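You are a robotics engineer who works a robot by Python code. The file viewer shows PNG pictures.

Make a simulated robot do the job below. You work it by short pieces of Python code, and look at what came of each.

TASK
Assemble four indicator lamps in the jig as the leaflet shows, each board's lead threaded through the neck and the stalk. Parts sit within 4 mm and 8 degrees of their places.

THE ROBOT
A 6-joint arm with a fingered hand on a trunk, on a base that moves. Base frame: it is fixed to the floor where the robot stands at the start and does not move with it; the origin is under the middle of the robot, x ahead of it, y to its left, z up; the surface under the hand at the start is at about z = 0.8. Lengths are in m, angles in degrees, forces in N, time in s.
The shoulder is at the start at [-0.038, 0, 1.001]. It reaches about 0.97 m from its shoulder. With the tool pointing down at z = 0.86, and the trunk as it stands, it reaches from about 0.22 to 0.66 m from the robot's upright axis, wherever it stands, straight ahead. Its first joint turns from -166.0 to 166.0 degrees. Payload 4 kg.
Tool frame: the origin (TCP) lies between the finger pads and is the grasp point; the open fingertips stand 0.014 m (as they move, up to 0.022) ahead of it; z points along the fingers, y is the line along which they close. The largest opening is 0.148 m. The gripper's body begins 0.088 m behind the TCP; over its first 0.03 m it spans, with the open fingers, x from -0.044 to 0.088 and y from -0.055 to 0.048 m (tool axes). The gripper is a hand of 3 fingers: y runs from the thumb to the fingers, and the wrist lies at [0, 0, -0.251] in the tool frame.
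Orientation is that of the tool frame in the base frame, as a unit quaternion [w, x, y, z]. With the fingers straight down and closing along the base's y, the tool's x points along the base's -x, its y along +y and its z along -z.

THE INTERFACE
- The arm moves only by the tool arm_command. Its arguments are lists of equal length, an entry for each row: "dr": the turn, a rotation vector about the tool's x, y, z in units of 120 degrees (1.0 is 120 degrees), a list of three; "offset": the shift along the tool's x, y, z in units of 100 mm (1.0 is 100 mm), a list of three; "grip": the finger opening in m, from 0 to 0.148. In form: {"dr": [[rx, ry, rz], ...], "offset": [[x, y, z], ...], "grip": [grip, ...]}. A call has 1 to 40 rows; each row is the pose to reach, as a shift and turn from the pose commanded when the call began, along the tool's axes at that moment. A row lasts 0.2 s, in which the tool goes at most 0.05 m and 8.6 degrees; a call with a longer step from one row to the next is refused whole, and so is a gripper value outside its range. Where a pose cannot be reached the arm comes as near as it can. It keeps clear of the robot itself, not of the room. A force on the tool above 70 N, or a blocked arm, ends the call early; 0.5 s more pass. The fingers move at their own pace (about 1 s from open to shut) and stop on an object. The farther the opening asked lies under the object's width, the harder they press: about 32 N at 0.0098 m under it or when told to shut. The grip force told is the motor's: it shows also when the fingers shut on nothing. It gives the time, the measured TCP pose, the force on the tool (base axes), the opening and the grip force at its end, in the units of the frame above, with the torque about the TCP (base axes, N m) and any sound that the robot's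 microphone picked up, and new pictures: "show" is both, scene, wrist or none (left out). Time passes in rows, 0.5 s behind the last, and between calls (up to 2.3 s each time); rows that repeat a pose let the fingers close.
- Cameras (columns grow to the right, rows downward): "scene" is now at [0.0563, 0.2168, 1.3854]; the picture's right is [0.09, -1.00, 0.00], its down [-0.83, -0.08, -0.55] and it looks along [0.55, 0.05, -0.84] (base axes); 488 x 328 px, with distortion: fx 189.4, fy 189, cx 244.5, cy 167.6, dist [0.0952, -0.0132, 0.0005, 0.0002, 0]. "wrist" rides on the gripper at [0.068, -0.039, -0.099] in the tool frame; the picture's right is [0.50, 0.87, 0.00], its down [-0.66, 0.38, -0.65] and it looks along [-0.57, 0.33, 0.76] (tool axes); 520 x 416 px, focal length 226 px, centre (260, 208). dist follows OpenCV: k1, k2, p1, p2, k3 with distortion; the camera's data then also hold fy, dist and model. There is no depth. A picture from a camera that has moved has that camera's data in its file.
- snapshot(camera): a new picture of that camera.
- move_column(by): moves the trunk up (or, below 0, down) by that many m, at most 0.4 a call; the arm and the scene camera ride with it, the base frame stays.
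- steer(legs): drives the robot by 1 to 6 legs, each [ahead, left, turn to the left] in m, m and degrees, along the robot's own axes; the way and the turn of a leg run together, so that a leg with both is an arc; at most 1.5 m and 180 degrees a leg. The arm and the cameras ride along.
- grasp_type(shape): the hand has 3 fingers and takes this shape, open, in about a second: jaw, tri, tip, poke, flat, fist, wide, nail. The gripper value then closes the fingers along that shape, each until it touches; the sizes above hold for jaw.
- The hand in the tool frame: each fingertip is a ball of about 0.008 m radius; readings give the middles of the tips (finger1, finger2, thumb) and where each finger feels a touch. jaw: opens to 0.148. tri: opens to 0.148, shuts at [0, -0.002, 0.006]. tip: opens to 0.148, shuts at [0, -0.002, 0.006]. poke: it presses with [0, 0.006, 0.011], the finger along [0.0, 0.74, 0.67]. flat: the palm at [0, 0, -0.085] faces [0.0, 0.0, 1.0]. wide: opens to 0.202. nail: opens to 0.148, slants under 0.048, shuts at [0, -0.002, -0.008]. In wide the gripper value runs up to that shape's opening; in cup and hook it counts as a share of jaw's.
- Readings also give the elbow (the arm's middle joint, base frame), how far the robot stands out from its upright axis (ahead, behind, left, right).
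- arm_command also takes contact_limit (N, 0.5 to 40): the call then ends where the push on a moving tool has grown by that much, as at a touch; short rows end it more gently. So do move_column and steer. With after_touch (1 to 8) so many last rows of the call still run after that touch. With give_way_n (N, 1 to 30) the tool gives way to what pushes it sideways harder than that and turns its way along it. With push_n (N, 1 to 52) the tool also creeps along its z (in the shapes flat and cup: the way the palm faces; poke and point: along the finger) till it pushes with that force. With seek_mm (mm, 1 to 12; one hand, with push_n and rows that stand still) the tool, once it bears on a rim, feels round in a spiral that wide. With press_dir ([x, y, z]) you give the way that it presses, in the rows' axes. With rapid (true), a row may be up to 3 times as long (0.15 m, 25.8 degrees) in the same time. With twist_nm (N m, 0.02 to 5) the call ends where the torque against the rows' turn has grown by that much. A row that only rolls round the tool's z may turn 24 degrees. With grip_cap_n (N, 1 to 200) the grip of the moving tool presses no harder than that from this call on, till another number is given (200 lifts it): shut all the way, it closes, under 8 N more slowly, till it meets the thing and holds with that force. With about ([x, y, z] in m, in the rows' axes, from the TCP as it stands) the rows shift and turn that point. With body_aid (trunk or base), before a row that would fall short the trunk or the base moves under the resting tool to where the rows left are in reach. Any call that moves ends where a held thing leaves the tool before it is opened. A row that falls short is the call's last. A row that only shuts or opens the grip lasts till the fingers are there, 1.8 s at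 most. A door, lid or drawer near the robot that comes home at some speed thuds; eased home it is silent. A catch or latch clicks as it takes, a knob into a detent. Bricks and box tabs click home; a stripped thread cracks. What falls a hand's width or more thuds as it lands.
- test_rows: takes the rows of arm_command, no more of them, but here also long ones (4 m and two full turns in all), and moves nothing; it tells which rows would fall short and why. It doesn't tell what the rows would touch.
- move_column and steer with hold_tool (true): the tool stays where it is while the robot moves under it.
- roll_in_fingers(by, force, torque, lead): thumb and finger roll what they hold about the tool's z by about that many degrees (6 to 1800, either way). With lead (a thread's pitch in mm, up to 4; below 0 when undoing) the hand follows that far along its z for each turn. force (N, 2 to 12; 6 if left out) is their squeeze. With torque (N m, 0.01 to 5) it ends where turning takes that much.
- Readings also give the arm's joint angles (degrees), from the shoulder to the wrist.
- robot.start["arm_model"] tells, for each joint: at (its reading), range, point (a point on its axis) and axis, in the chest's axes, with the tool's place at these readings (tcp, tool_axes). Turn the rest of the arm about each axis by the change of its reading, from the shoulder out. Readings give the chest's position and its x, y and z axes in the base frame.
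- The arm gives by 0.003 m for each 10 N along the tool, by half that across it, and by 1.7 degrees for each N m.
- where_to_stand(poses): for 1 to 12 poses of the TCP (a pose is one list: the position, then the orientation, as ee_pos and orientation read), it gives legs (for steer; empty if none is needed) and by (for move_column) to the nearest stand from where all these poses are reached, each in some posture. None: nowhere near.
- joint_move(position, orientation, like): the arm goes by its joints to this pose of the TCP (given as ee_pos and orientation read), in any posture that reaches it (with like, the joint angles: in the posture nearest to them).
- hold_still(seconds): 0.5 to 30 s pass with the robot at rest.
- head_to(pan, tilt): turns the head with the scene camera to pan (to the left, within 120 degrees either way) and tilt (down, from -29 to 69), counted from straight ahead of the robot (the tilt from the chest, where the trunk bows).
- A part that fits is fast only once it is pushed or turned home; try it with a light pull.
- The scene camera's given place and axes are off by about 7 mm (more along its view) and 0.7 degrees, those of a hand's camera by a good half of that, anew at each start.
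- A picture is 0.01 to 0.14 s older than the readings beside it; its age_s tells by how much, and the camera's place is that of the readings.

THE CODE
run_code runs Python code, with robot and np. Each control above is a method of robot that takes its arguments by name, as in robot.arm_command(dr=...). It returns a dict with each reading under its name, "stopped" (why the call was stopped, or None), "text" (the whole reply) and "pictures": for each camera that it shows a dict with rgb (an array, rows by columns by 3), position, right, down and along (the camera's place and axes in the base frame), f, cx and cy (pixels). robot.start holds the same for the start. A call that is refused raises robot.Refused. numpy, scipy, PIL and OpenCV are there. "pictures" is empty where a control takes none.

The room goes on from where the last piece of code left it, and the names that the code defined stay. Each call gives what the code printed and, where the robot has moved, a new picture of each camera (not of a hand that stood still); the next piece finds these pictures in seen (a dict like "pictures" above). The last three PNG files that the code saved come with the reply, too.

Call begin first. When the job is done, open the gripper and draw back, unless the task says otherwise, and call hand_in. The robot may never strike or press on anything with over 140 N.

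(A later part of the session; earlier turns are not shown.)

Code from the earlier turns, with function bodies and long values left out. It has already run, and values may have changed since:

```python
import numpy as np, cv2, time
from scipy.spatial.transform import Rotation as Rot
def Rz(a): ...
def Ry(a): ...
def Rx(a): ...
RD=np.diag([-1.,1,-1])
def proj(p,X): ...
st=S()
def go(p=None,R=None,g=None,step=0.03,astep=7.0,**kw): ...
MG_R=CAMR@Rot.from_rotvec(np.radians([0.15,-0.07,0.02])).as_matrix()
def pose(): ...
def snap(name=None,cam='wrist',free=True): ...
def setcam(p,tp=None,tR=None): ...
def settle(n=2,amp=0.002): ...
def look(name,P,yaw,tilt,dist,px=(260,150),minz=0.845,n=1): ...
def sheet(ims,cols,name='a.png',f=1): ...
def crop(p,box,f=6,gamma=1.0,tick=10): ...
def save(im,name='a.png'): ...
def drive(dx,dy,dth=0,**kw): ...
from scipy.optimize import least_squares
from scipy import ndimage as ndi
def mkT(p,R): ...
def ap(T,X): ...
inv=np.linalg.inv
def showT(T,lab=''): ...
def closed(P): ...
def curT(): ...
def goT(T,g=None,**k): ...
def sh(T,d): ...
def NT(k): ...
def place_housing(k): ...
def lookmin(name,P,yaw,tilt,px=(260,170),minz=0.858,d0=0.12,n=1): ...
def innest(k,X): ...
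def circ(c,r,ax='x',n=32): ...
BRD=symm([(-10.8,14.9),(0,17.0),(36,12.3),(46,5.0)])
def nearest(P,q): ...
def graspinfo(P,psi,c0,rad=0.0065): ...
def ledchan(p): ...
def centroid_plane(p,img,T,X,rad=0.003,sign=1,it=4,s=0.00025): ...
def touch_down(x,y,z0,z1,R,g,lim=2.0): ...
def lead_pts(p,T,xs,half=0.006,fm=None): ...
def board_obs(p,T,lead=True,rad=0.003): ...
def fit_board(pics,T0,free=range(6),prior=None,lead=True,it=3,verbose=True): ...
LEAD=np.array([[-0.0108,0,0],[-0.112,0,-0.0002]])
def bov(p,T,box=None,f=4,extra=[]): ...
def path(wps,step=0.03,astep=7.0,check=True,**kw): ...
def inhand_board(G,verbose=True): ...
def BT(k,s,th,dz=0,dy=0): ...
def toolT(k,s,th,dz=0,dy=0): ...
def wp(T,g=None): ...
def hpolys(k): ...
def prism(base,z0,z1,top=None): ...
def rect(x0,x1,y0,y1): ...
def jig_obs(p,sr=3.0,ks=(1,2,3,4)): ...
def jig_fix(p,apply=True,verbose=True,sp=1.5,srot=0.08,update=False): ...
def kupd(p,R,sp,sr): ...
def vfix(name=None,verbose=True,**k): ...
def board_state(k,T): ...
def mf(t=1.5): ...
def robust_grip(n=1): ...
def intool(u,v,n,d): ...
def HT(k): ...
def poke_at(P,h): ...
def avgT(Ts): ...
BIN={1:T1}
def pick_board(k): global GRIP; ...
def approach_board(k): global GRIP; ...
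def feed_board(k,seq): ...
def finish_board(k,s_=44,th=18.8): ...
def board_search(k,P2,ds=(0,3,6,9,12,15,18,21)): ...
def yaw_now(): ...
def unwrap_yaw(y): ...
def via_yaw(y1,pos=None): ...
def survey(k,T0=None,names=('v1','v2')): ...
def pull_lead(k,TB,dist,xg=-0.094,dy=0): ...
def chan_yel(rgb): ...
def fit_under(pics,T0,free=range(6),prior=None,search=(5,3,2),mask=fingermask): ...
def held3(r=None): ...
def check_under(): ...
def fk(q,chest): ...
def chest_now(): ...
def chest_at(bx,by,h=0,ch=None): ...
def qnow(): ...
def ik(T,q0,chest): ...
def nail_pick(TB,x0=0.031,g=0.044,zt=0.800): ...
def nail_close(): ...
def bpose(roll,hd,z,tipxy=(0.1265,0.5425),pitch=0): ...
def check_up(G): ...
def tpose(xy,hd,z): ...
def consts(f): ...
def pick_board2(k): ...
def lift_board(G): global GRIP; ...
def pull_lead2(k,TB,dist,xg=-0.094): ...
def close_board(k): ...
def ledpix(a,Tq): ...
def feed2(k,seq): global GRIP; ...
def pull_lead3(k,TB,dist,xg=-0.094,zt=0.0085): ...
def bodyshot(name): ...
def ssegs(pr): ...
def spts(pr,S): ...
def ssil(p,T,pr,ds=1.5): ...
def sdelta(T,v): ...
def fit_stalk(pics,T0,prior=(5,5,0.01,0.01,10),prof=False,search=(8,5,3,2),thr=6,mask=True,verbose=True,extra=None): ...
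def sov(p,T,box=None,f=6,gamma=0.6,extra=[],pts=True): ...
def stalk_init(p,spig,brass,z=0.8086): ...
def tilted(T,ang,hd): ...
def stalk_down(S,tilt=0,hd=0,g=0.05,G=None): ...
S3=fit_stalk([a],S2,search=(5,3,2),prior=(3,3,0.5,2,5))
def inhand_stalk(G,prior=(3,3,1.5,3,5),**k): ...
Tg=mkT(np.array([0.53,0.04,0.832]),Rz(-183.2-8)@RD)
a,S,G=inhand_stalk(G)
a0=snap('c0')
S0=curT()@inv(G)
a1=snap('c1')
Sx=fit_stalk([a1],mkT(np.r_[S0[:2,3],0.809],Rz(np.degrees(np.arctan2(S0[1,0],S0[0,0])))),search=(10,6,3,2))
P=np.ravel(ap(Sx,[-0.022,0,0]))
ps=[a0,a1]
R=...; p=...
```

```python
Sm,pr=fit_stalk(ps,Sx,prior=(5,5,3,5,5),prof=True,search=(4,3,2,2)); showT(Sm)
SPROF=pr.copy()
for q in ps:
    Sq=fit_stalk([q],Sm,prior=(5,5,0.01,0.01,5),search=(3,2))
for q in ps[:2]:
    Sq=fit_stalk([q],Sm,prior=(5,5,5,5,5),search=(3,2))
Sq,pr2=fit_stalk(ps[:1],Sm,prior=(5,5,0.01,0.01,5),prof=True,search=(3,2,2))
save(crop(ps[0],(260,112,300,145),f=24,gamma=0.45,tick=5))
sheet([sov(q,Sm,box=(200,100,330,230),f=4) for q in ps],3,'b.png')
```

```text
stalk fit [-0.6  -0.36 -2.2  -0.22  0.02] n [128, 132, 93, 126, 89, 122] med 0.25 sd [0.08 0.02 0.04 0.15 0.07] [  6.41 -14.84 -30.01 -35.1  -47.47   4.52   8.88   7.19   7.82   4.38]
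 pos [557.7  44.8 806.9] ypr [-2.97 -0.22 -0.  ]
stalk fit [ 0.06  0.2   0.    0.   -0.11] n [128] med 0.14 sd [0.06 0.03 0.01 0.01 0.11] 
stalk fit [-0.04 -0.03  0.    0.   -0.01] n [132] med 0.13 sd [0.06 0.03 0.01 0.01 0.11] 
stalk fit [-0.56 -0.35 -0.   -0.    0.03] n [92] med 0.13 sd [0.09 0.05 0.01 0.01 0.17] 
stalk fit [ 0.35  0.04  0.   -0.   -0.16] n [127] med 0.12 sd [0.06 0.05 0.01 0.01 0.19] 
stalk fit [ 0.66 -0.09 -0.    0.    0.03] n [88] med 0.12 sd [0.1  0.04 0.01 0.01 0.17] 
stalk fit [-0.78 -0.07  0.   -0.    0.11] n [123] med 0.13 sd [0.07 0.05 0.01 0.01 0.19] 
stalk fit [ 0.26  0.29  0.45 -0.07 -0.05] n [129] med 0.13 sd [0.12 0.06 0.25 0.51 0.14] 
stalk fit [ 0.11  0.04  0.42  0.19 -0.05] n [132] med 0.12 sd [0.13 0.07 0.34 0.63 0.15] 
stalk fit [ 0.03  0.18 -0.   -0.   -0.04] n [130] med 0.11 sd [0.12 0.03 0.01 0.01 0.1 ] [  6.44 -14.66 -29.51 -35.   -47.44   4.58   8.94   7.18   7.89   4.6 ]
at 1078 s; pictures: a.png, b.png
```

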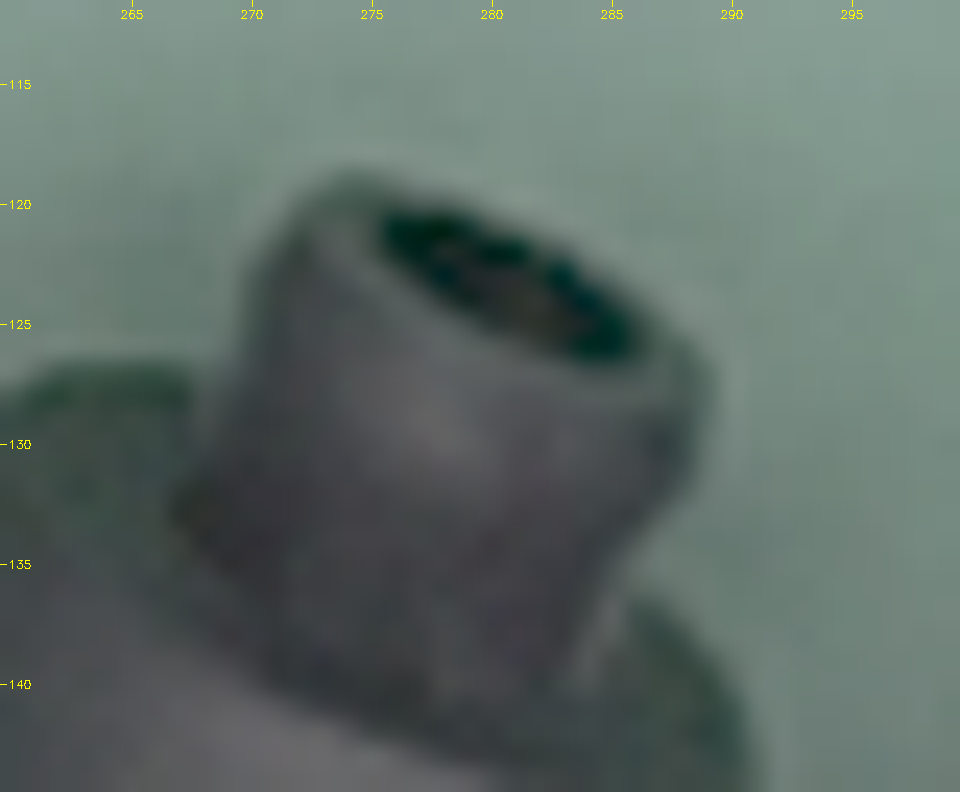

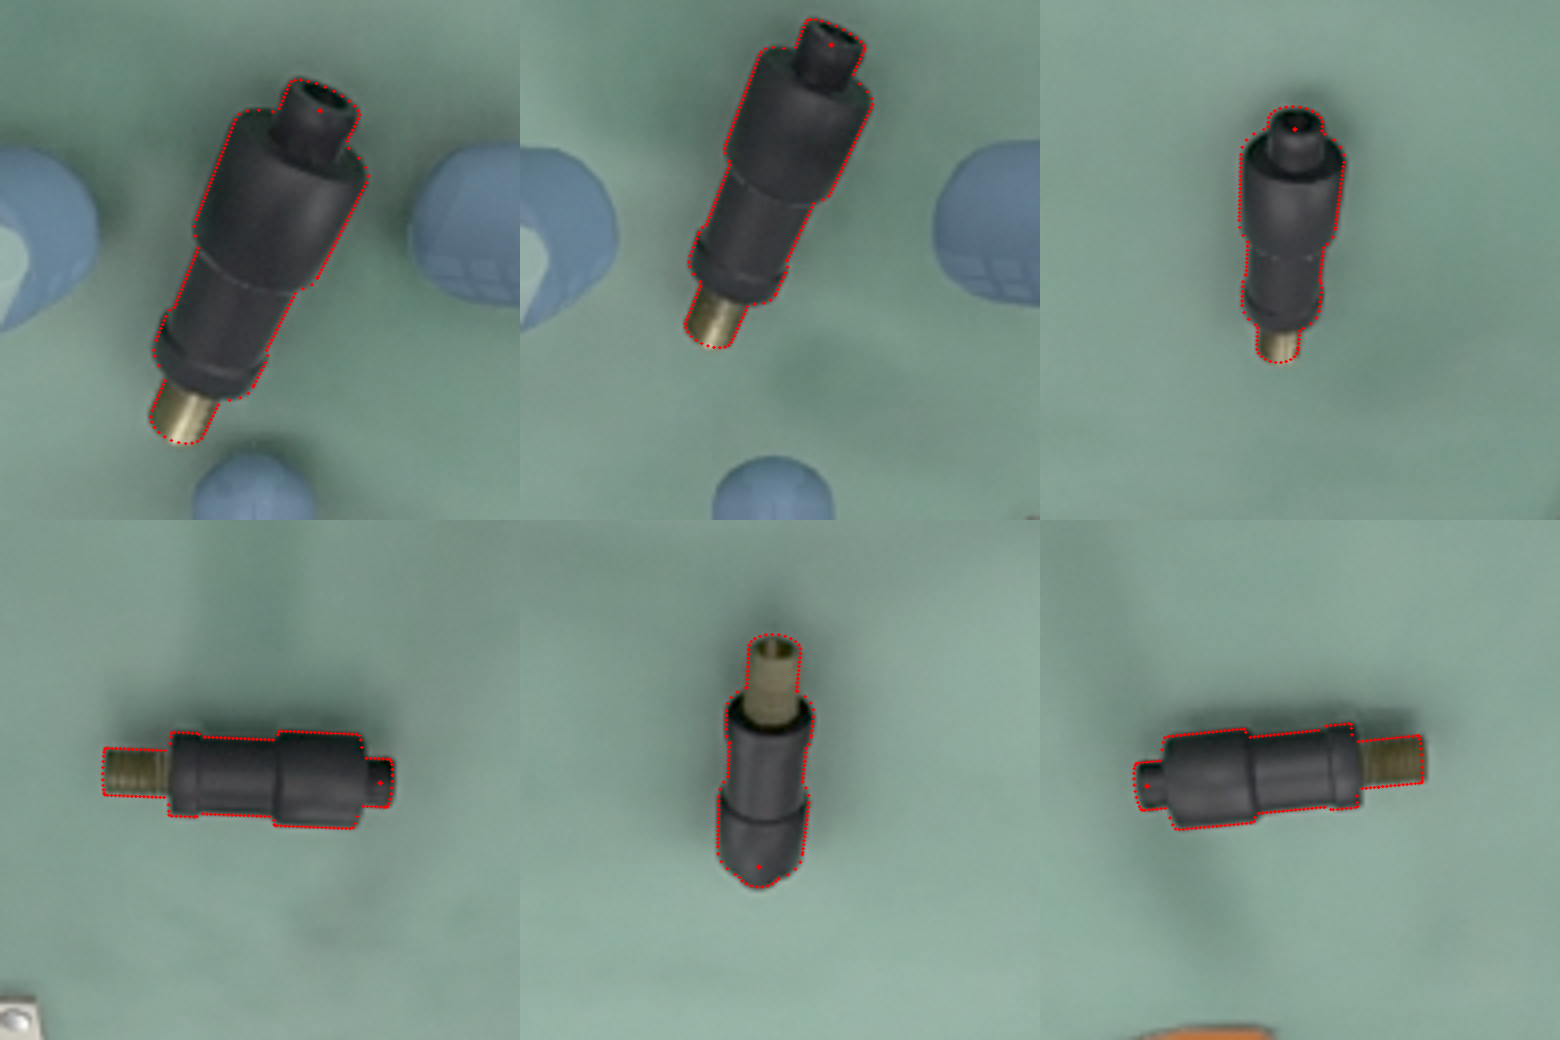

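```python
SPROF=pr2.copy(); ZS=0.8072
GS=mkT(np.array([-0.0265,-0.0045,0.008]),Rz(-8.5)@Rx(180))
def stalk_close():
    go(None,None,0.032,quiet=True); p,R=pose(); r=go(p-[0,0,0.0005],R,0.032,contact_limit=2,quiet=True)
    r=go(g=0,grip_cap_n=10); print(r['fingertips'])
    a,S,G=inhand_stalk(mkT(np.array([-0.028,-0.005,0.008]),Rz(-9.4)@Rx(180)))
    assert held3()
    p,R=pose(); go(p+[0,0,0.015],R,0,step=0.006,quiet=True); go(g=0,grip_cap_n=15,quiet=True); a,S,G=inhand_stalk(G)
    st.r=robot.hold_still(seconds=2); a,S,G=inhand_stalk(G); assert held3()
    return a,S,G
Sm=mkT(np.r_[Sm[:2,3],ZS],Rz(-2.97))
p,R=pose(); go(np.r_[p[:2],0.90],R,0.05,quiet=True); via_yaw(-191.5,np.array([0.53,0.042,0.89]))
a,S2=stalk_down(Sm)
a,S,G=stalk_close()
save(sov(a,S,box=(150,80,380,280),f=5))
```

```text
stalk fit [ 0.28 -0.19 -0.   -0.   -0.05] n [128] med 0.12 sd [0.06 0.03 0.01 0.01 0.11] 
stalk pos [557.9  44.6 807.2] ypr [-3.02 -0.    0.  ]
t 1091.9 est [0.5312 0.0405 0.8146] ee [0.5312, 0.0405, 0.8146] F [-0.1, 0.3, 0.2] w 0.0501 gf 0.1 stop: stopped in row 7: the force on the tool changed by as much as was asked; the commanded pose now lies on the row's line, as far along as the tool got
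   > touch: [[0.0307, 0.0149, 0.0149], -, -]
   > stopped in row 7: the force on the tool changed by as much as was asked; the commanded pose now lies on the row's line, as far along as the tool got
stalk fit [ 0.53 -0.19 -0.   -0.    0.04] n [123] med 0.12 sd [0.05 0.03 0.01 0.01 0.1 ] 
tool in stalk pos [-26.6  -4.7   8.8] ypr [ -8.75   0.15 179.73]
t 1095.3 est [0.5316 0.0408 0.8151] ee [0.5312, 0.0403, 0.8146] F [-0.1, 1.4, 1.2] w 0.0191 gf 9.7 stop: None
   > mean force: [-0.29, 0.52, 1.36]
   > touch: [[0.0134, 0.0033, 0.0047], [-0.0113, 0.0036, 0.006], [0.0005, -0.0153, 0.009]]
[[0.0138, 0.0094, 0.005], [-0.0134, 0.0089, 0.006], [-0.0002, -0.0191, 0.006]]
stalk fit [-0.87 -1.23 -1.12  0.26 -0.71] n [77] med 0.15 sd [0.18 0.09 0.41 0.7  0.17] 
   tool in stalk pos [-27.1  -3.8   9.1] ypr [  -8.69   -0.25 -179.96]
stalk fit [1.34 0.44 0.85 0.85 1.34] n [79] med 0.12 sd [0.14 0.07 0.32 0.58 0.15] 
   tool in stalk pos [-28.7  -4.1   8.1] ypr [ -10.03   -1.09 -179.82]
stalk fit [ 0.14  0.25 -0.14  0.46  0.49] n [78] med 0.12 sd [0.14 0.07 0.34 0.6  0.16] 
   tool in stalk pos [-28.9  -4.3   8.2] ypr [ -10.53   -1.54 -179.74]
at 1099 s; pictures: scene, wrist, a.png
```

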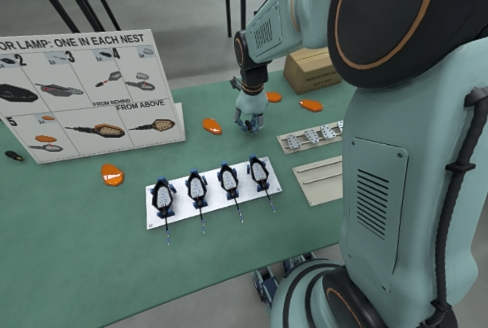

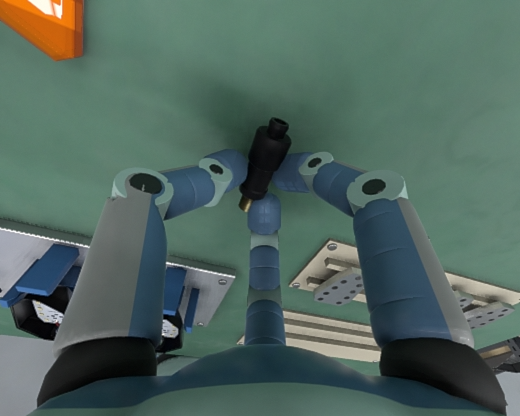

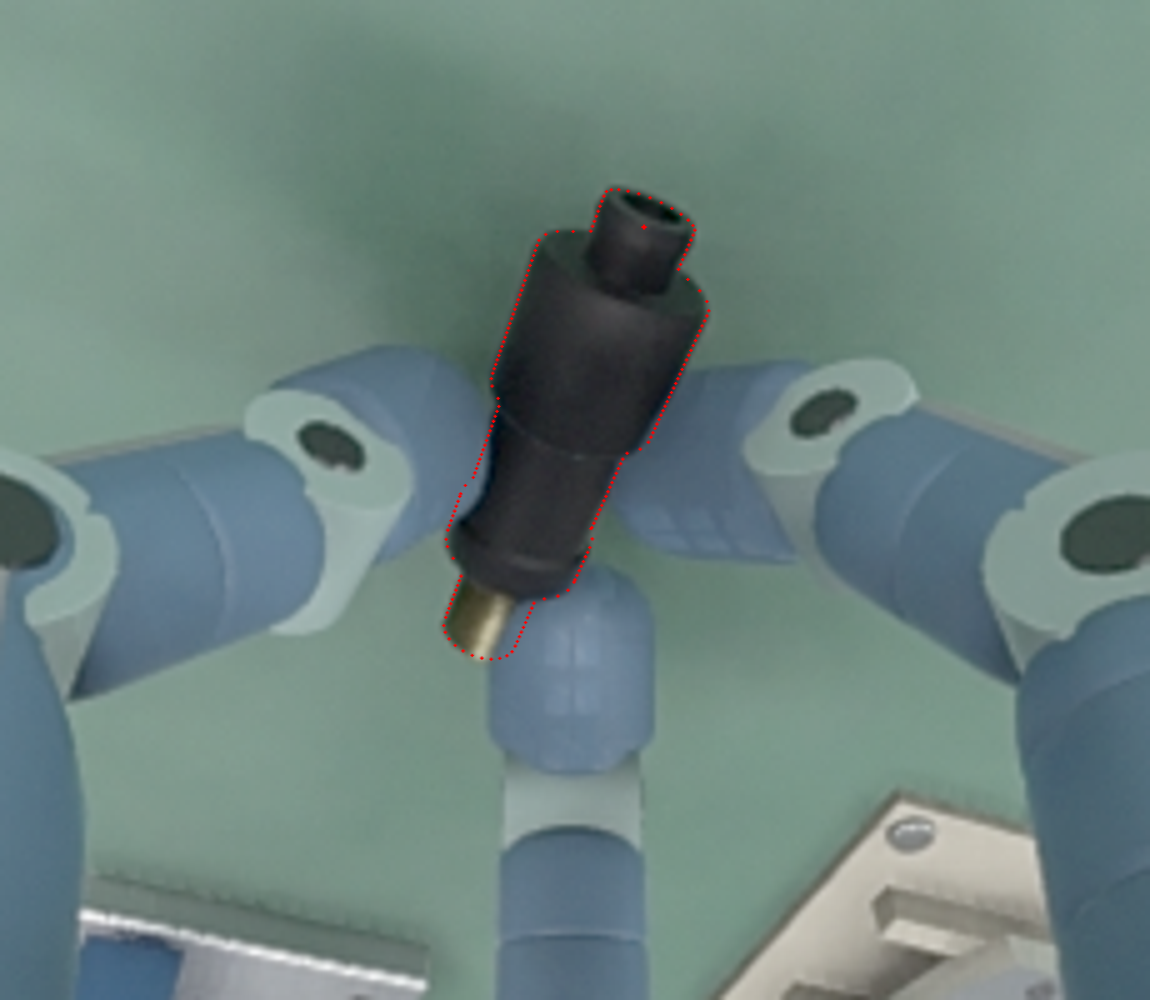

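```python
p,R=pose(); go(np.array([0.52,0.0,0.885]),R,0,step=0.02,quiet=True)
drive(-0.2,0.0)
a,S,G=inhand_stalk(G); GST=G
def leadtip(k): return np.ravel(ap(BIN[k],LEAD[1]))
def stalk_at(k,xm,y=0,z=0.0377,yaw=0,pitch=0):
    """stalk pose with the mouth at nest (xm,y,z)"""
    R=Rz(yaw)@Ry(pitch); return NT(k)@mkT(np.array([xm,y,z])-R@[SPROF[0]*1e-3,0,0],R)
for k in (1,2,3,4): print(k,innest(k,leadtip(k)),np.degrees(np.arctan2(*(inv(NT(k))@BIN[k])[1::-1,0])).round(1))
k=1; tip=innest(k,leadtip(k))*1e-3
Tt=stalk_at(k,tip[0]-0.012,tip[1],tip[2])@GST
path([(np.array([0.25,0.0,0.87]),R,0),wp(sh(Tt,(0,-0.02,0.02)),0),wp(sh(Tt,(0,0,0.004)),0)],step=0.02)
snap(); settle(2); goT(Tt,0,quiet=True); a,S,G=inhand_stalk(GST)
save(sov(a,S,box=(200,20,380,230),f=5,extra=[ap(BIN[k],[[-0.075,0,0],[-0.112,0,0]])]))
print(st.r['joint angles'])
```

```text
t 1102.1 est [0.3194 0.0002 0.8851] ee [0.32, -0.0006, 0.8864] F [-0.6, 1.2, 0.0] w 0.0181 gf 14.8 stop: None
   > touch: [[0.0109, 0.0011, 0.0052], [-0.0093, 0.0034, 0.0049], [0.0003, -0.0143, 0.0048]]
   base [-0.1455, 0.0299, -0.0]
stalk fit [0.48 0.59 0.21 0.61 0.48] n [85] med 0.13 sd [0.12 0.06 0.28 0.58 0.15] 
   tool in stalk pos [-29.5  -4.8   7.9] ypr [ -11.01   -2.15 -179.62]
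1 [-133.3   -2.5   38.1] 0.6
2 [-135.    -6.4   37.8] 2.9
3 [-133.1    1.6   37.9] 0.0
4 [-134.5   -4.7   37.7] 1.9
t 1105.5 est [0.1761 0.0886 0.8506] ee [0.1758, 0.0879, 0.8511] F [0.1, 0.4, -0.7] w 0.0181 gf 14.7 stop: None
   > touch: [[0.0112, 0.0007, 0.0045], [-0.0096, 0.0026, 0.0056], [0.0013, -0.0139, 0.0066]]
stalk fit [ 0.07 -0.09  0.17 -0.94 -0.06] n [79] med 0.12 sd [0.13 0.06 0.32 0.57 0.15] 
   tool in stalk pos [-29.5  -4.8   7.9] ypr [ -10.95   -1.23 -179.8 ]
[-11.1, -4.8, 0.0, 128.9, -5.1, 41.7, 118.8]
at 1108 s; pictures: scene, wrist, a.png
```

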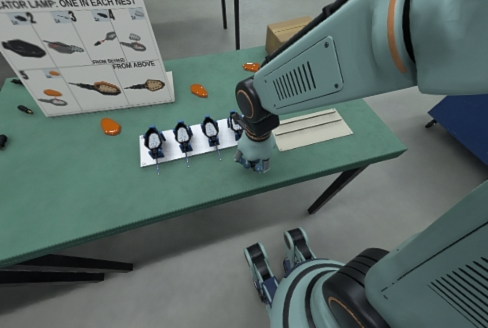

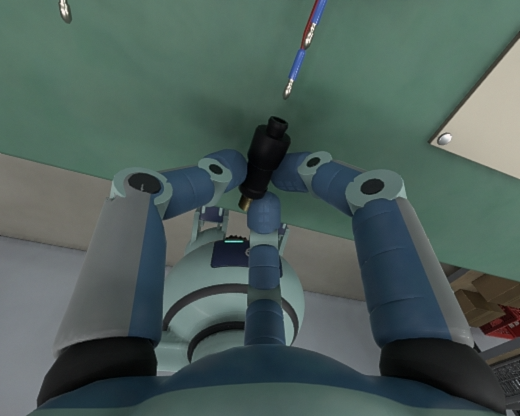

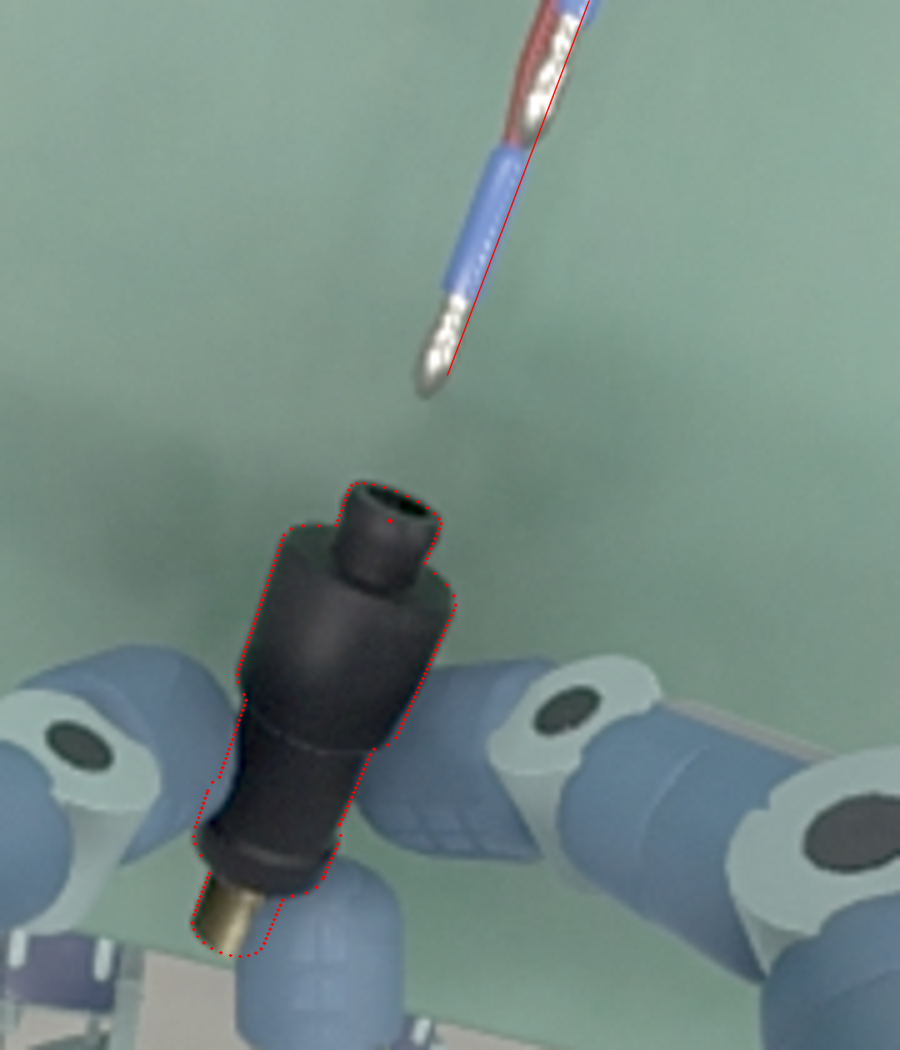

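```python
def nongreen(p):
    c=cv2.GaussianBlur(p['rgb'].astype(np.float32),(0,0),0.5); return (c[...,1]-np.maximum(c[...,0],c[...,2]))/(c.mean(2)+5), c[...,1]
def lead_meas(p,k,x0=None,z=0.0378,y0=None,L=(0.003,0.030),half=0.006):
    tip=innest(k,leadtip(k))*1e-3; x0=tip[0] if x0 is None else x0; y0=tip[1] if y0 is None else y0
    ng,gl=nongreen(p); ys=np.arange(-half,half+1e-9,0.0001); out=[]
    for x in x0+np.arange(L[0],L[1],0.0005):
        uv=proj(p,ap(NT(k),np.c_[np.full(len(ys),x),y0+ys,np.full(len(ys),z)]))
        if uv.min()<1: continue
        v=ndi.map_coordinates(ng,[uv[:,1],uv[:,0]],order=1); bg=np.percentile(v,85); w=np.clip((bg-v)/bg*1.3-0.3,0,1)
        if bg>0.06 and 0.002<w.sum()*1e-4<0.007: out.append((x-x0,y0+(w*ys).sum()/w.sum(),w.sum()*1e-4))
    o=np.array(out); f=least_squares(lambda c:(c[0]+c[1]*o[:,0]-o[:,1])*1e3,[y0,0],loss='soft_l1',f_scale=0.2).x
    xs=x0+np.arange(-0.006,0.006,0.0001); uv=proj(p,ap(NT(k),np.c_[xs,f[0]+f[1]*(xs-x0),np.full(len(xs),z)])); v=ndi.map_coordinates(ng,[uv[:,1],uv[:,0]],order=1)
    bg=np.median(v[:20]); xt=xs[np.argmax(v<bg*0.5)]
    return np.array([xt,f[0],z]),np.degrees(np.arctan(f[1])),o
t1,yw,o=lead_meas(a,1); print(t1*1e3,yw); print((o[::4]*1e3).round(1).T)
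print('mouth',innest(1,np.ravel(ap(S,[SPROF[0]*1e-3,0,0]))))
print(proj(a,leadtip(2)),proj(a,leadtip(1)))
save(crop(a,(40,0,100,40),f=12,tick=5))
```

```text
[-134.3      -1.1018   37.8   ] 0.43800392592208426
[[ 3.   7.   9.  11.  13.  15.  17.  19.  21.  23.  25.  27.  29. ]
 [-1.2 -1.1 -1.1 -1.  -1.  -1.  -1.  -0.8 -0.8 -0.5 -0.9 -1.2 -1.2]
 [ 2.   4.9  4.9  4.7  4.7  4.6  3.2  3.3  3.9  3.6  4.5  5.1  5.1]]
mouth [-145.    -2.4   38.7]
[[67.6074 14.8907]] [[288.9169  94.5191]]
at 1108 s; pictures: a.png
```

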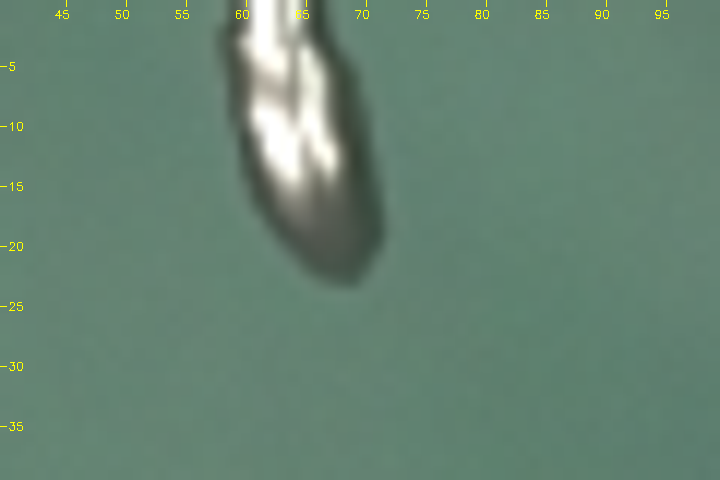

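```python
GST=avgT([GST,G,G])
def mouth(S,k): return innest(k,np.ravel(ap(S,[SPROF[0]*1e-3,0,0])))
goT(stalk_at(1,t1[0]-0.003,-0.0012,0.0374)@GST,0,step=0.003,quiet=True)
a,S,G=inhand_stalk(GST,prior=(2,2,0.7,1,3)); t1,yw,o=lead_meas(a,1); print('tip',t1*1e3,'mouth',mouth(S,1))
save(sov(a,S,box=(240,60,330,170),f=10,extra=[ap(S,circ(np.array([SPROF[0]*1e-3,0,0]),0.0032)),ap(S,[[0,0,0],[0.04,0,0]])]))
```

```text
stalk fit [ 0.   -0.04  0.01 -0.42  0.  ] n [80] med 0.12 sd [0.12 0.06 0.27 0.48 0.14] 
   tool in stalk pos [-29.4  -4.8   7.9] ypr [ -10.97   -1.12 -179.82]
tip [-139.3      -0.8349   37.8   ] mouth [-137.2   -1.5   37.5]
at 1109 s; pictures: scene, wrist, a.png
```

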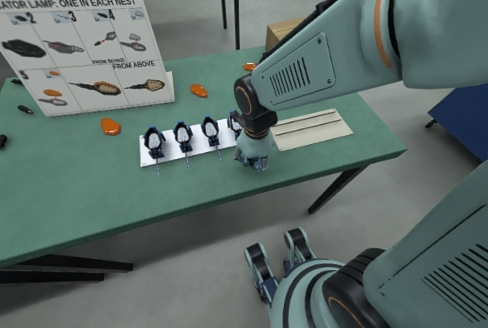

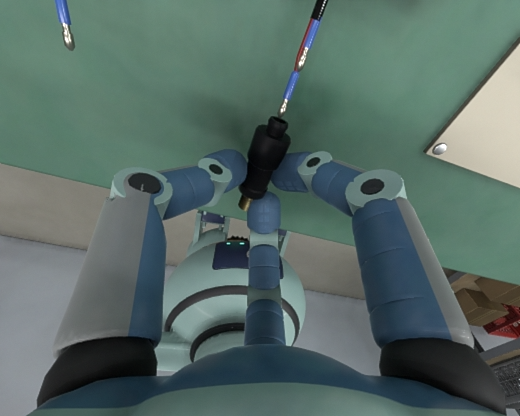

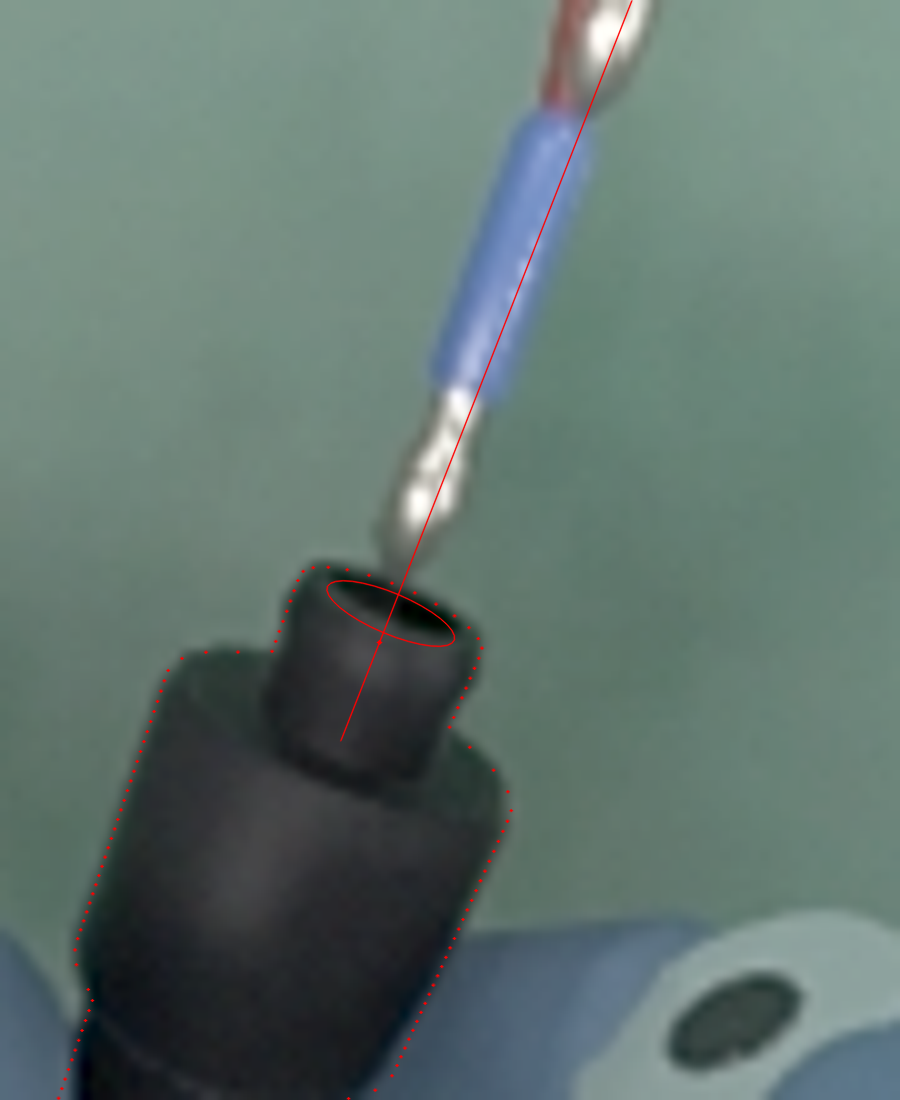

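```python
def sleeve(p,k,y,z=0.0378):
    tip=innest(k,leadtip(k))*1e-3; xs=tip[0]+np.arange(0.002,0.045,0.0001)
    c=p['rgb'].astype(np.float32); bl=cv2.GaussianBlur((c[...,2]-c[...,1])/(c.mean(2)+5),(0,0),0.5)
    uv=proj(p,ap(NT(k),np.c_[xs,np.full(len(xs),y),np.full(len(xs),z)])); v=ndi.map_coordinates(bl,[uv[:,1],uv[:,0]],order=1)>0.2
    return (xs[1:][v[1:]!=v[:-1]]*1e3).round(1)
print(sleeve(a,1,-0.001))
ims=[]
for xm in (-0.1335,-0.130):
    r=goT(stalk_at(1,xm,-0.0008,0.0374)@GST,0,step=0.001,contact_limit=1.5)
    a,S,G=inhand_stalk(GST,prior=(2,2,0.7,1,3)); print('mouth',mouth(S,1),sleeve(a,1,-0.001))
    ims.append(sov(a,S,box=(240,60,330,170),f=8,extra=[ap(S,circ(np.array([SPROF[0]*1e-3,0,0]),0.0032))]))
    if r['stopped']: break
sheet(ims,2)
```

```text
[-127.  -115.8 -107.5  -98.5]
t 1110.7 est [0.1883 0.0904 0.8453] ee [0.1885, 0.0898, 0.8454] F [-0.3, 0.5, -0.3] w 0.0181 gf 15.2 stop: None
   > touch: [[0.012, 0.0022, 0.0049], [-0.0099, 0.0031, 0.0053], [0.0008, -0.014, 0.006]]
stalk fit [ 0.02 -0.03  0.03 -0.32 -0.02] n [79] med 0.12 sd [0.13 0.06 0.28 0.51 0.14] 
   tool in stalk pos [-29.5  -4.8   7.9] ypr [ -10.95   -1.22 -179.8 ]
mouth [-133.4   -0.7   37.5] [-127.4 -116.1 -108.   -98.8]
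t 1111.9 est [0.1917 0.0902 0.8454] ee [0.1914, 0.0896, 0.8457] F [-0.2, 0.6, -0.5] w 0.0181 gf 15.7 stop: None
   > touch: [[0.0114, 0.0002, 0.0052], [-0.01, 0.0028, 0.0045], [0.0011, -0.0142, 0.0054]]
stalk fit [ 0.17 -0.    0.19 -0.31 -0.03] n [81] med 0.12 sd [0.12 0.06 0.27 0.48 0.14] 
   tool in stalk pos [-29.6  -4.8   7.8] ypr [ -10.94   -1.23 -179.8 ]
mouth [-130.    -0.9   37.7] [-126.8 -115.5 -107.2  -98.1]
at 1112 s; pictures: scene, wrist, a.png
```

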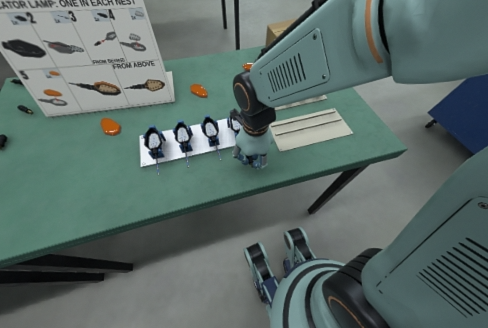

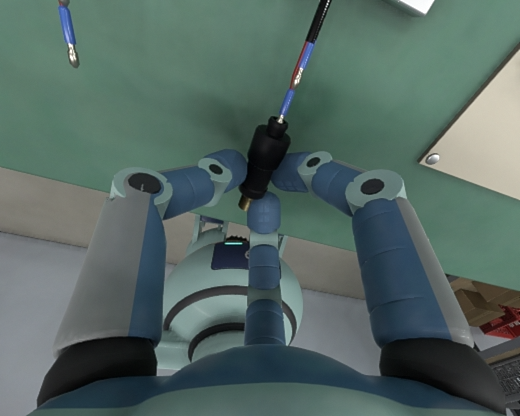

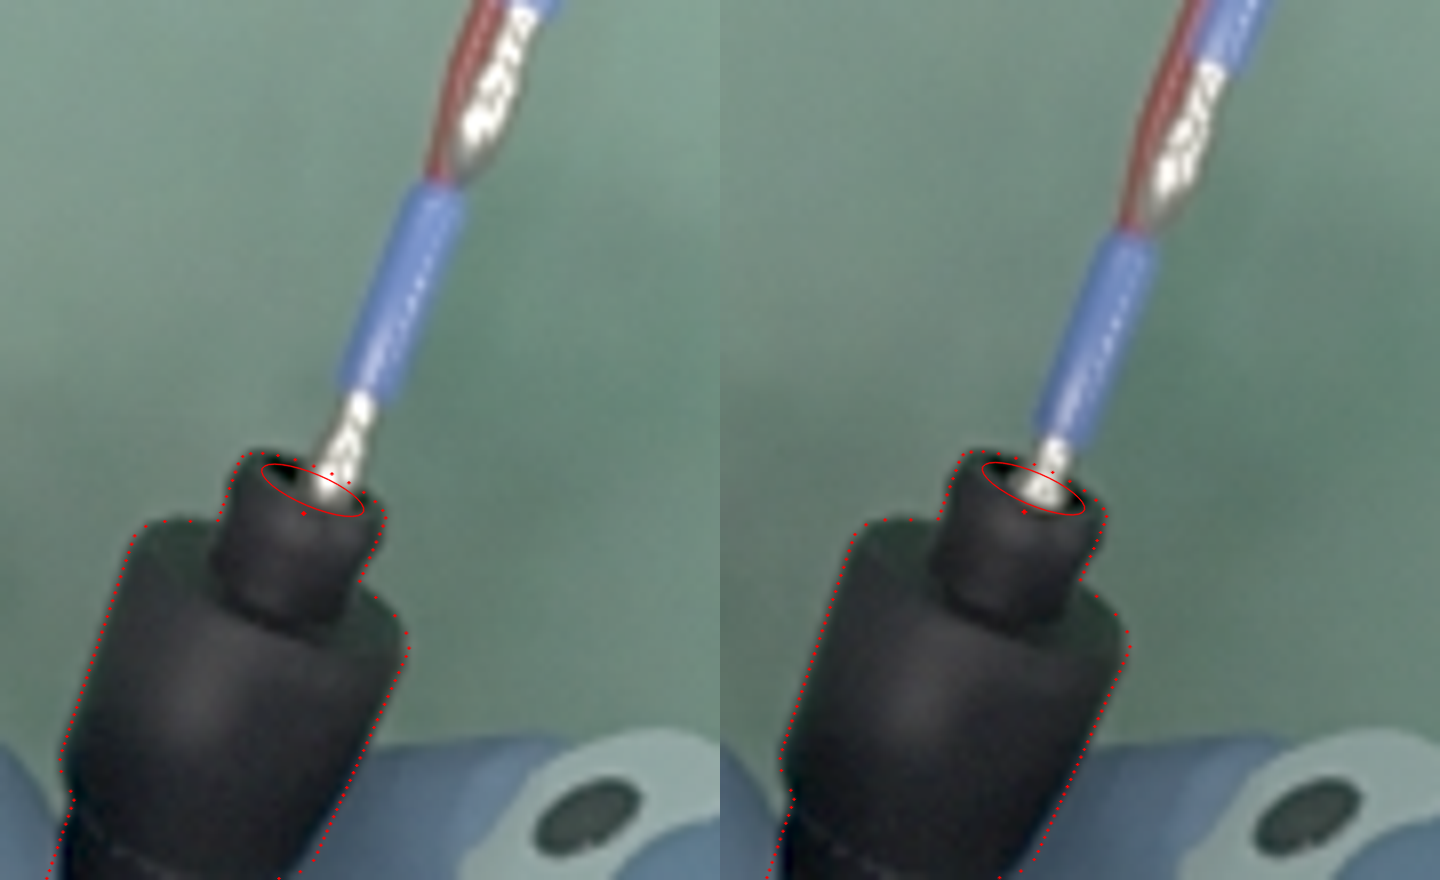

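```python
ims=[]
for xm,y in ((-0.115,-0.0008),(-0.100,-0.0005),(-0.085,-0.0002)):
    r=goT(stalk_at(1,xm,y,0.0376)@GST,0,step=0.003,contact_limit=1.5,quiet=True)
    a=snap(); v=jig_fix(a,apply=False); print('F',r['contact_force'],sleeve(a,1,-0.001))
    S=curT()@inv(GST)
    ims.append(sov(a,S,box=(200,0,400,200),f=3,extra=hpolys(1)+[ap(BIN[1],LEAD)]))
    if r['stopped']: break
sheet(ims,3)
```

```text
jig_fix [-0.02 -0.52  0.22 -0.   -0.   -0.  ] n 20 med 0.02 sd [1.5  0.89 1.54]
F [0.4, 0.1, -0.3] [-107.7  -99.2]
jig_fix [ 2.33 -2.88 -1.87  0.05  0.01 -0.01] n 53 med 0.1 sd [0.27 0.72 1.82]
F [-0.8, 0.3, -0.3] [-101.2  -98.2]
jig_fix [ 2.24 -1.14 -0.4   0.4   0.01 -0.  ] n 149 med 0.14 sd [0.08 0.2  0.39]
F [-0.1, -0.2, 0.3] [-118.  -116.3]
at 1117 s; pictures: scene, wrist, a.png
```

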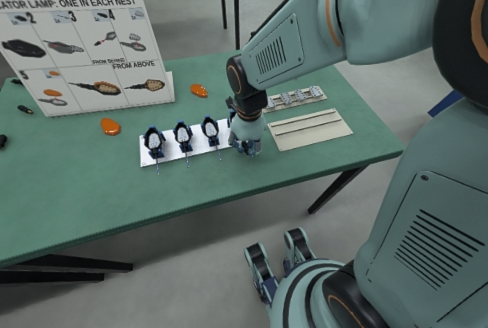

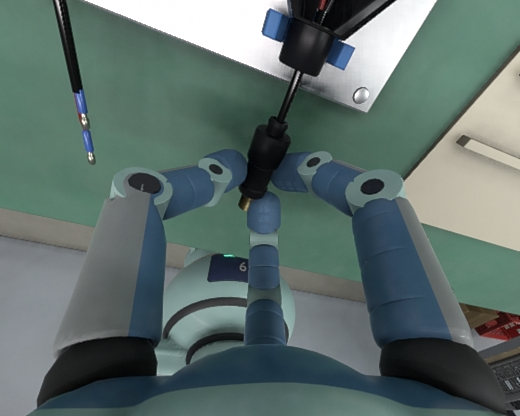

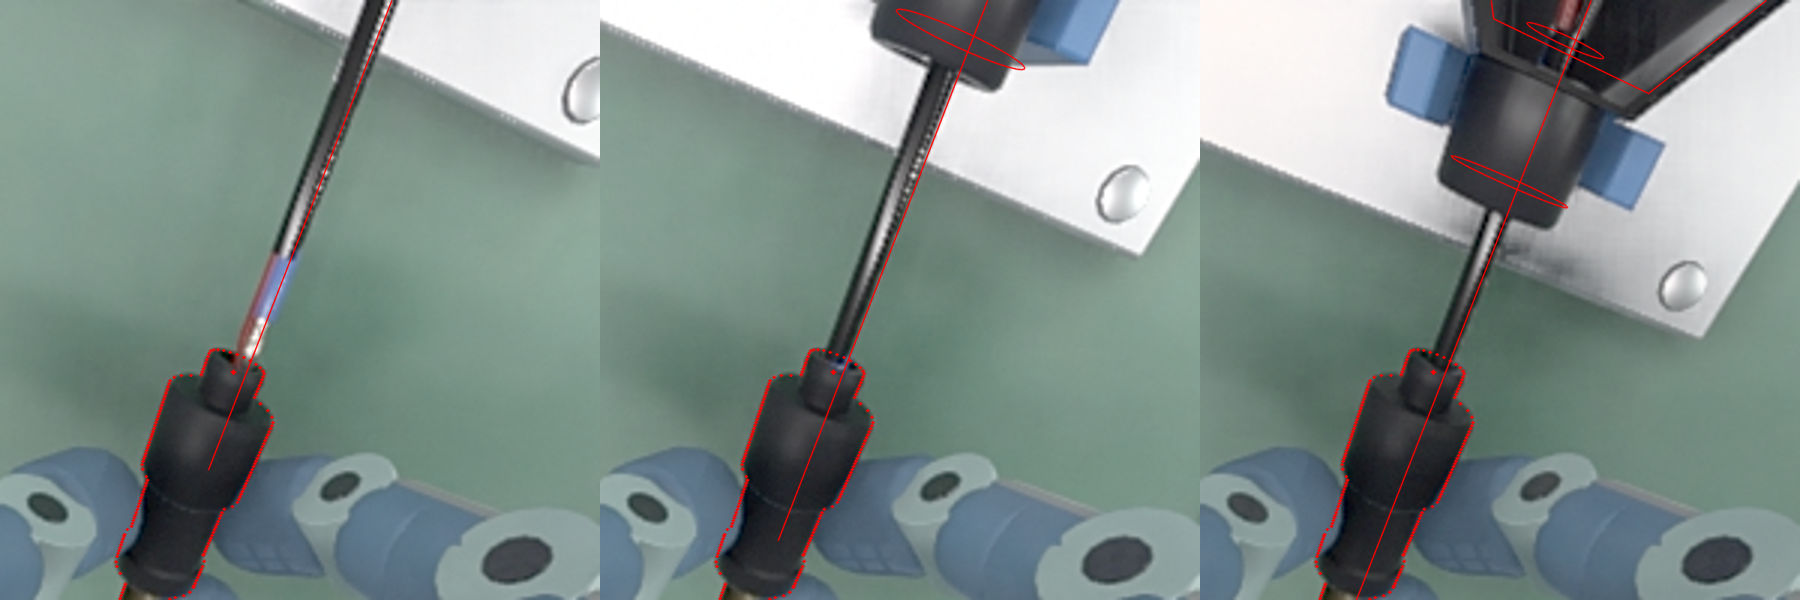

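```python
def neck_meas(p,k,z=0.0377,R=0.0084):
    """lateral place and outer end of the neck, from its outline (nest frame, m)"""
    g=cv2.GaussianBlur(np.sqrt(p['rgb'].astype(np.float32).mean(2))*16,(0,0),0.6); C=np.ravel(ap(inv(NT(k)),p['position']))
    y=0.0; ends=-0.0597
    for it in range(2):
        ed=[]
        for sg in (1,-1):
            d=np.array([y-C[1],z-C[2]]); L=np.linalg.norm(d); a0=np.arctan2(d[1],d[0]); da=np.arcsin(R/L); vals=[]
            for x in (-0.0585,-0.058,-0.0575,-0.057,-0.0565):
                an=a0+sg*(da+np.arange(-0.003,0.003,0.00005)/L); P=np.c_[np.full(len(an),x),C[1]+L*np.cos(an),C[2]+L*np.sin(an)]
                uv=proj(p,ap(NT(k),P)); v=ndi.map_coordinates(g,[uv[:,1],uv[:,0]],order=3); gr=v[10:]-v[:-10]; vals.append(an[5+gr.argmax()])
            ed.append(np.median(vals))
        am=np.mean(ed); Lr=R/np.sin(abs(ed[0]-ed[1])/2); y=C[1]+(z-C[2])/np.tan(am)
    xs=np.arange(-0.064,-0.055,0.00005); e=[]
    for dy in (-0.005,-0.004,0.004,0.005):
        uv=proj(p,ap(NT(k),np.c_[xs,np.full(len(xs),y+dy),np.full(len(xs),z+np.sqrt(R*R-dy*dy))])); v=ndi.map_coordinates(g,[uv[:,1],uv[:,0]],order=3); e.append(xs[5+(v[10:]-v[:-10]).argmin()])
    return y,np.median(e),C[2]+Lr*np.sin(am)
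a=vfix(); a=vfix(); print(np.array(neck_meas(a,1))*1e3, mouth(curT()@inv(GST),1))
yn,xe,_=neck_meas(a,1)
r=goT(stalk_at(1,-0.0645,yn,0.0377)@GST,0,step=0.003,contact_limit=1.5,quiet=True)
a=vfix(); S=fit_stalk([a],curT()@inv(GST),search=(3,2),prior=(1,1,0.3,0.5,1)); showT(inv(S)@curT()); print('neck',np.array(neck_meas(a,1))*1e3,'mouth',mouth(S,1))
save(sov(a,S,box=(220,0,380,180),f=7,extra=hpolys(1)+[ap(BIN[1],LEAD),ap(BIN[1],closed(BRD))]))
```

```text
jig_fix [ 2.24 -1.14 -0.39  0.41  0.01  0.  ] n 150 med 0.13 sd [0.08 0.2  0.39]
jig_fix [-0.01 -0.03  0.01  0.05  0.02  0.  ] n 152 med 0.11 sd [0.08 0.18 0.38]
[ -0.5846 -60.4     41.0562] [-82.7  -1.3  37. ]
jig_fix [-1.28 -0.16  0.33  0.44 -0.02 -0.11] n 188 med 0.08 sd [0.15 0.19 0.26]
stalk fit [-0.35 -0.14 -0.46 -0.15 -0.11] n [78] med 0.14 sd [0.17 0.06 0.3  0.4  0.14] 
 pos [-29.1  -4.7   8.4] ypr [ -10.86   -1.38 -179.77]
neck [ -0.4066 -60.45    38.6442] mouth [-66.1  -1.   37.7]
at 1118 s; pictures: scene, wrist, a.png
```

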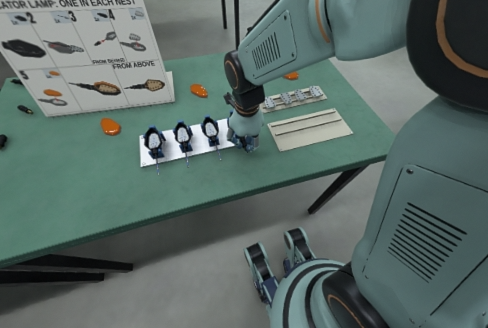

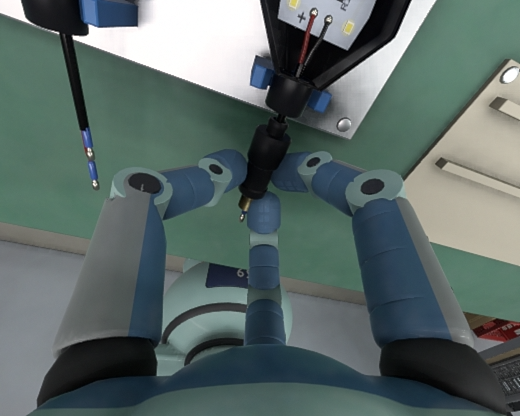

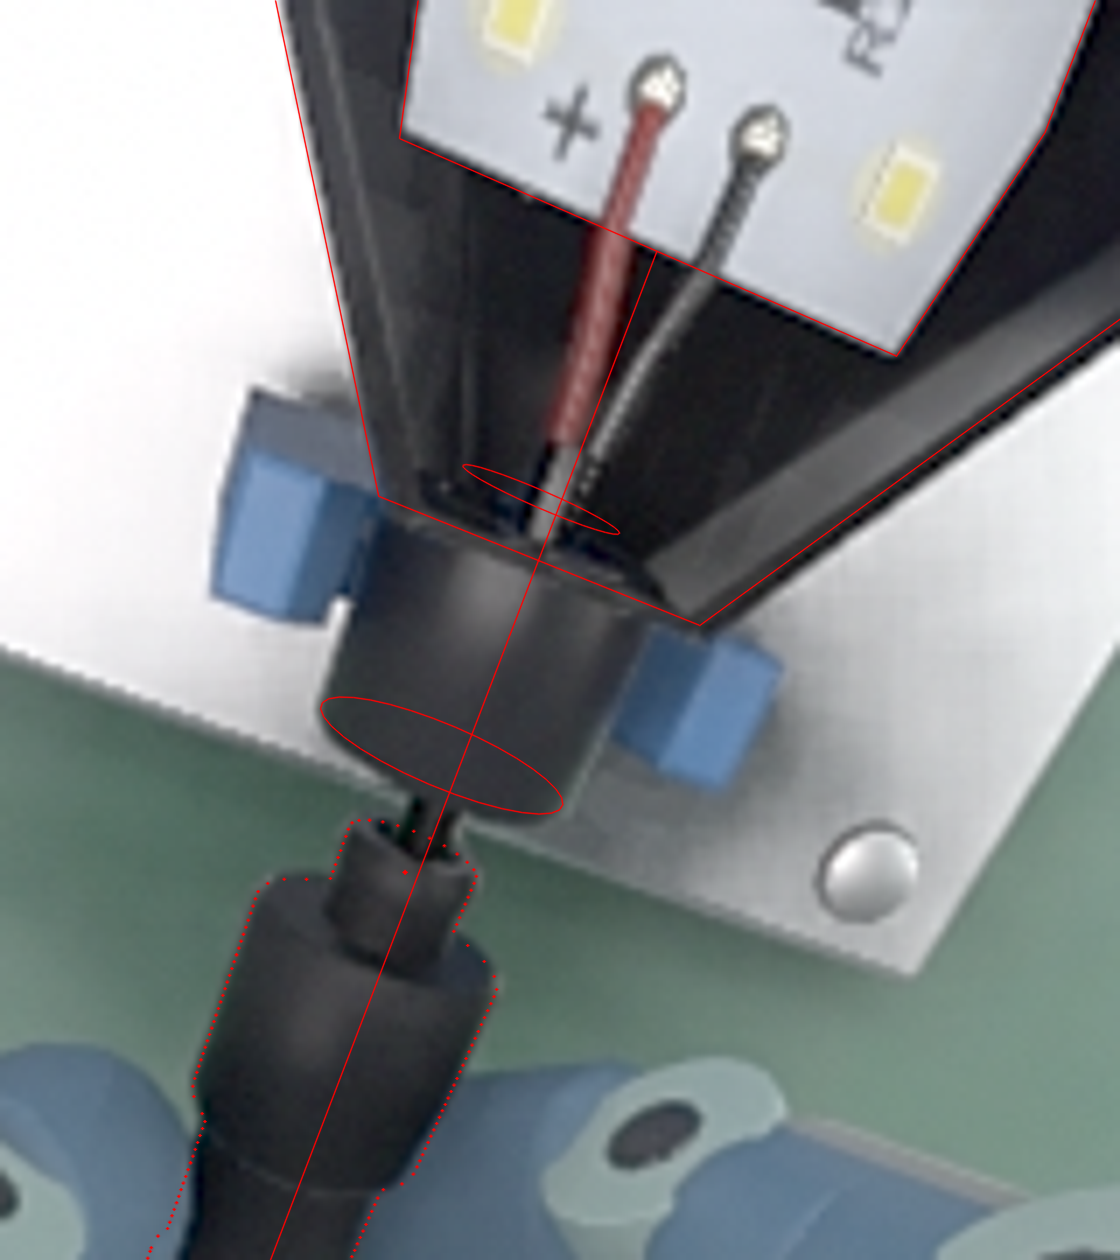

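```python
def vfix2(verbose=True):
    """jig fix with the turn taken from the readings"""
    a=snap(); Rt=a['raw'][1]@MG_R.T; st.R=Rot.from_matrix(Rt).as_matrix(); setcam(a,st.p.copy(),st.R.copy())
    jig_fix(a,srot=0.01,update=True,verbose=verbose); st.frozen=True; return a
a=vfix2(); S=curT()@inv(GST); yn,xe,zn=neck_meas(a,1); print('neck',yn*1e3,xe*1e3,zn*1e3,'mouth',mouth(S,1)); showT(inv(NT(1))@S)
ims=[]
for xm in (-0.0625,-0.0595,-0.0575):
    r=goT(stalk_at(1,xm,yn,0.0377)@GST,0,step=0.001,astep=0.5,contact_limit=3,quiet=True); mf(1.0)
    a=vfix2(); S=fit_stalk([a],curT()@inv(GST),search=(3,2),prior=(1,1,0.3,0.5,1)); print('neck',np.array(neck_meas(a,1))*1e3,'mouth',mouth(S,1))
    ims.append(sov(a,S,box=(240,60,340,160),f=6,extra=hpolys(1)))
    if r['stopped']: break
sheet(ims,3)
```

```text
jig_fix [ 0.19  0.41  0.1   0.   -0.   -0.  ] n 189 med 0.18 sd [0.07 0.11 0.23]
neck 0.10188577854051972 -60.350000000000406 38.960828494293 mouth [-65.6  -0.3  38.2]
 pos [-72.   -0.3  38.2] ypr [ 0.16 -0.13 -0.21]
   mean F (nest axes) [-0.27 -0.08 -0.16] w 0.0181 touch [[0.0105, 0.0013, 0.0047], [-0.01, 0.0033, 0.0054], [0.0009, -0.0145, 0.0069]]
jig_fix [-0.08  0.44  0.7   0.   -0.    0.  ] n 202 med 0.13 sd [0.07 0.1  0.22]
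stalk fit [-0.77 -0.22 -0.84 -0.51 -0.04] n [71] med 0.13 sd [0.2  0.07 0.35 0.53 0.14] 
neck [  0.1783 -60.45    38.9612] mouth [-63.4   0.1  37.7]
   mean F (nest axes) [ 0.11  0.13 -0.11] w 0.0181 touch [[0.0107, 0.0015, 0.0054], [-0.0095, 0.0026, 0.005], [0.0008, -0.0142, 0.0056]]
jig_fix [ 0.02 -0.42 -0.05  0.   -0.   -0.  ] n 199 med 0.13 sd [0.07 0.1  0.22]
stalk fit [-0.07 -0.11 -0.28  0.08 -0.09] n [58] med 0.13 sd [0.21 0.06 0.32 0.43 0.15] 
neck [  0.1527 -60.5     38.6374] mouth [-59.5  -0.6  37.3]
   mean F (nest axes) [-0.28  0.09 -0.38] w 0.0181 touch [[0.0116, 0.001, 0.0057], [-0.0095, 0.0034, 0.0053], [0.0006, -0.0136, 0.0059]]
jig_fix [-0.14  0.08 -0.11  0.   -0.    0.  ] n 191 med 0.12 sd [0.07 0.1  0.21]
stalk fit [-0.63 -0.21 -0.76 -0.02 -0.08] n [54] med 0.12 sd [0.27 0.07 0.4  0.41 0.15] 
neck [  0.2804 -60.95    38.0108] mouth [-58.3   0.1  36.7]
at 1124 s; pictures: scene, wrist, a.png
```

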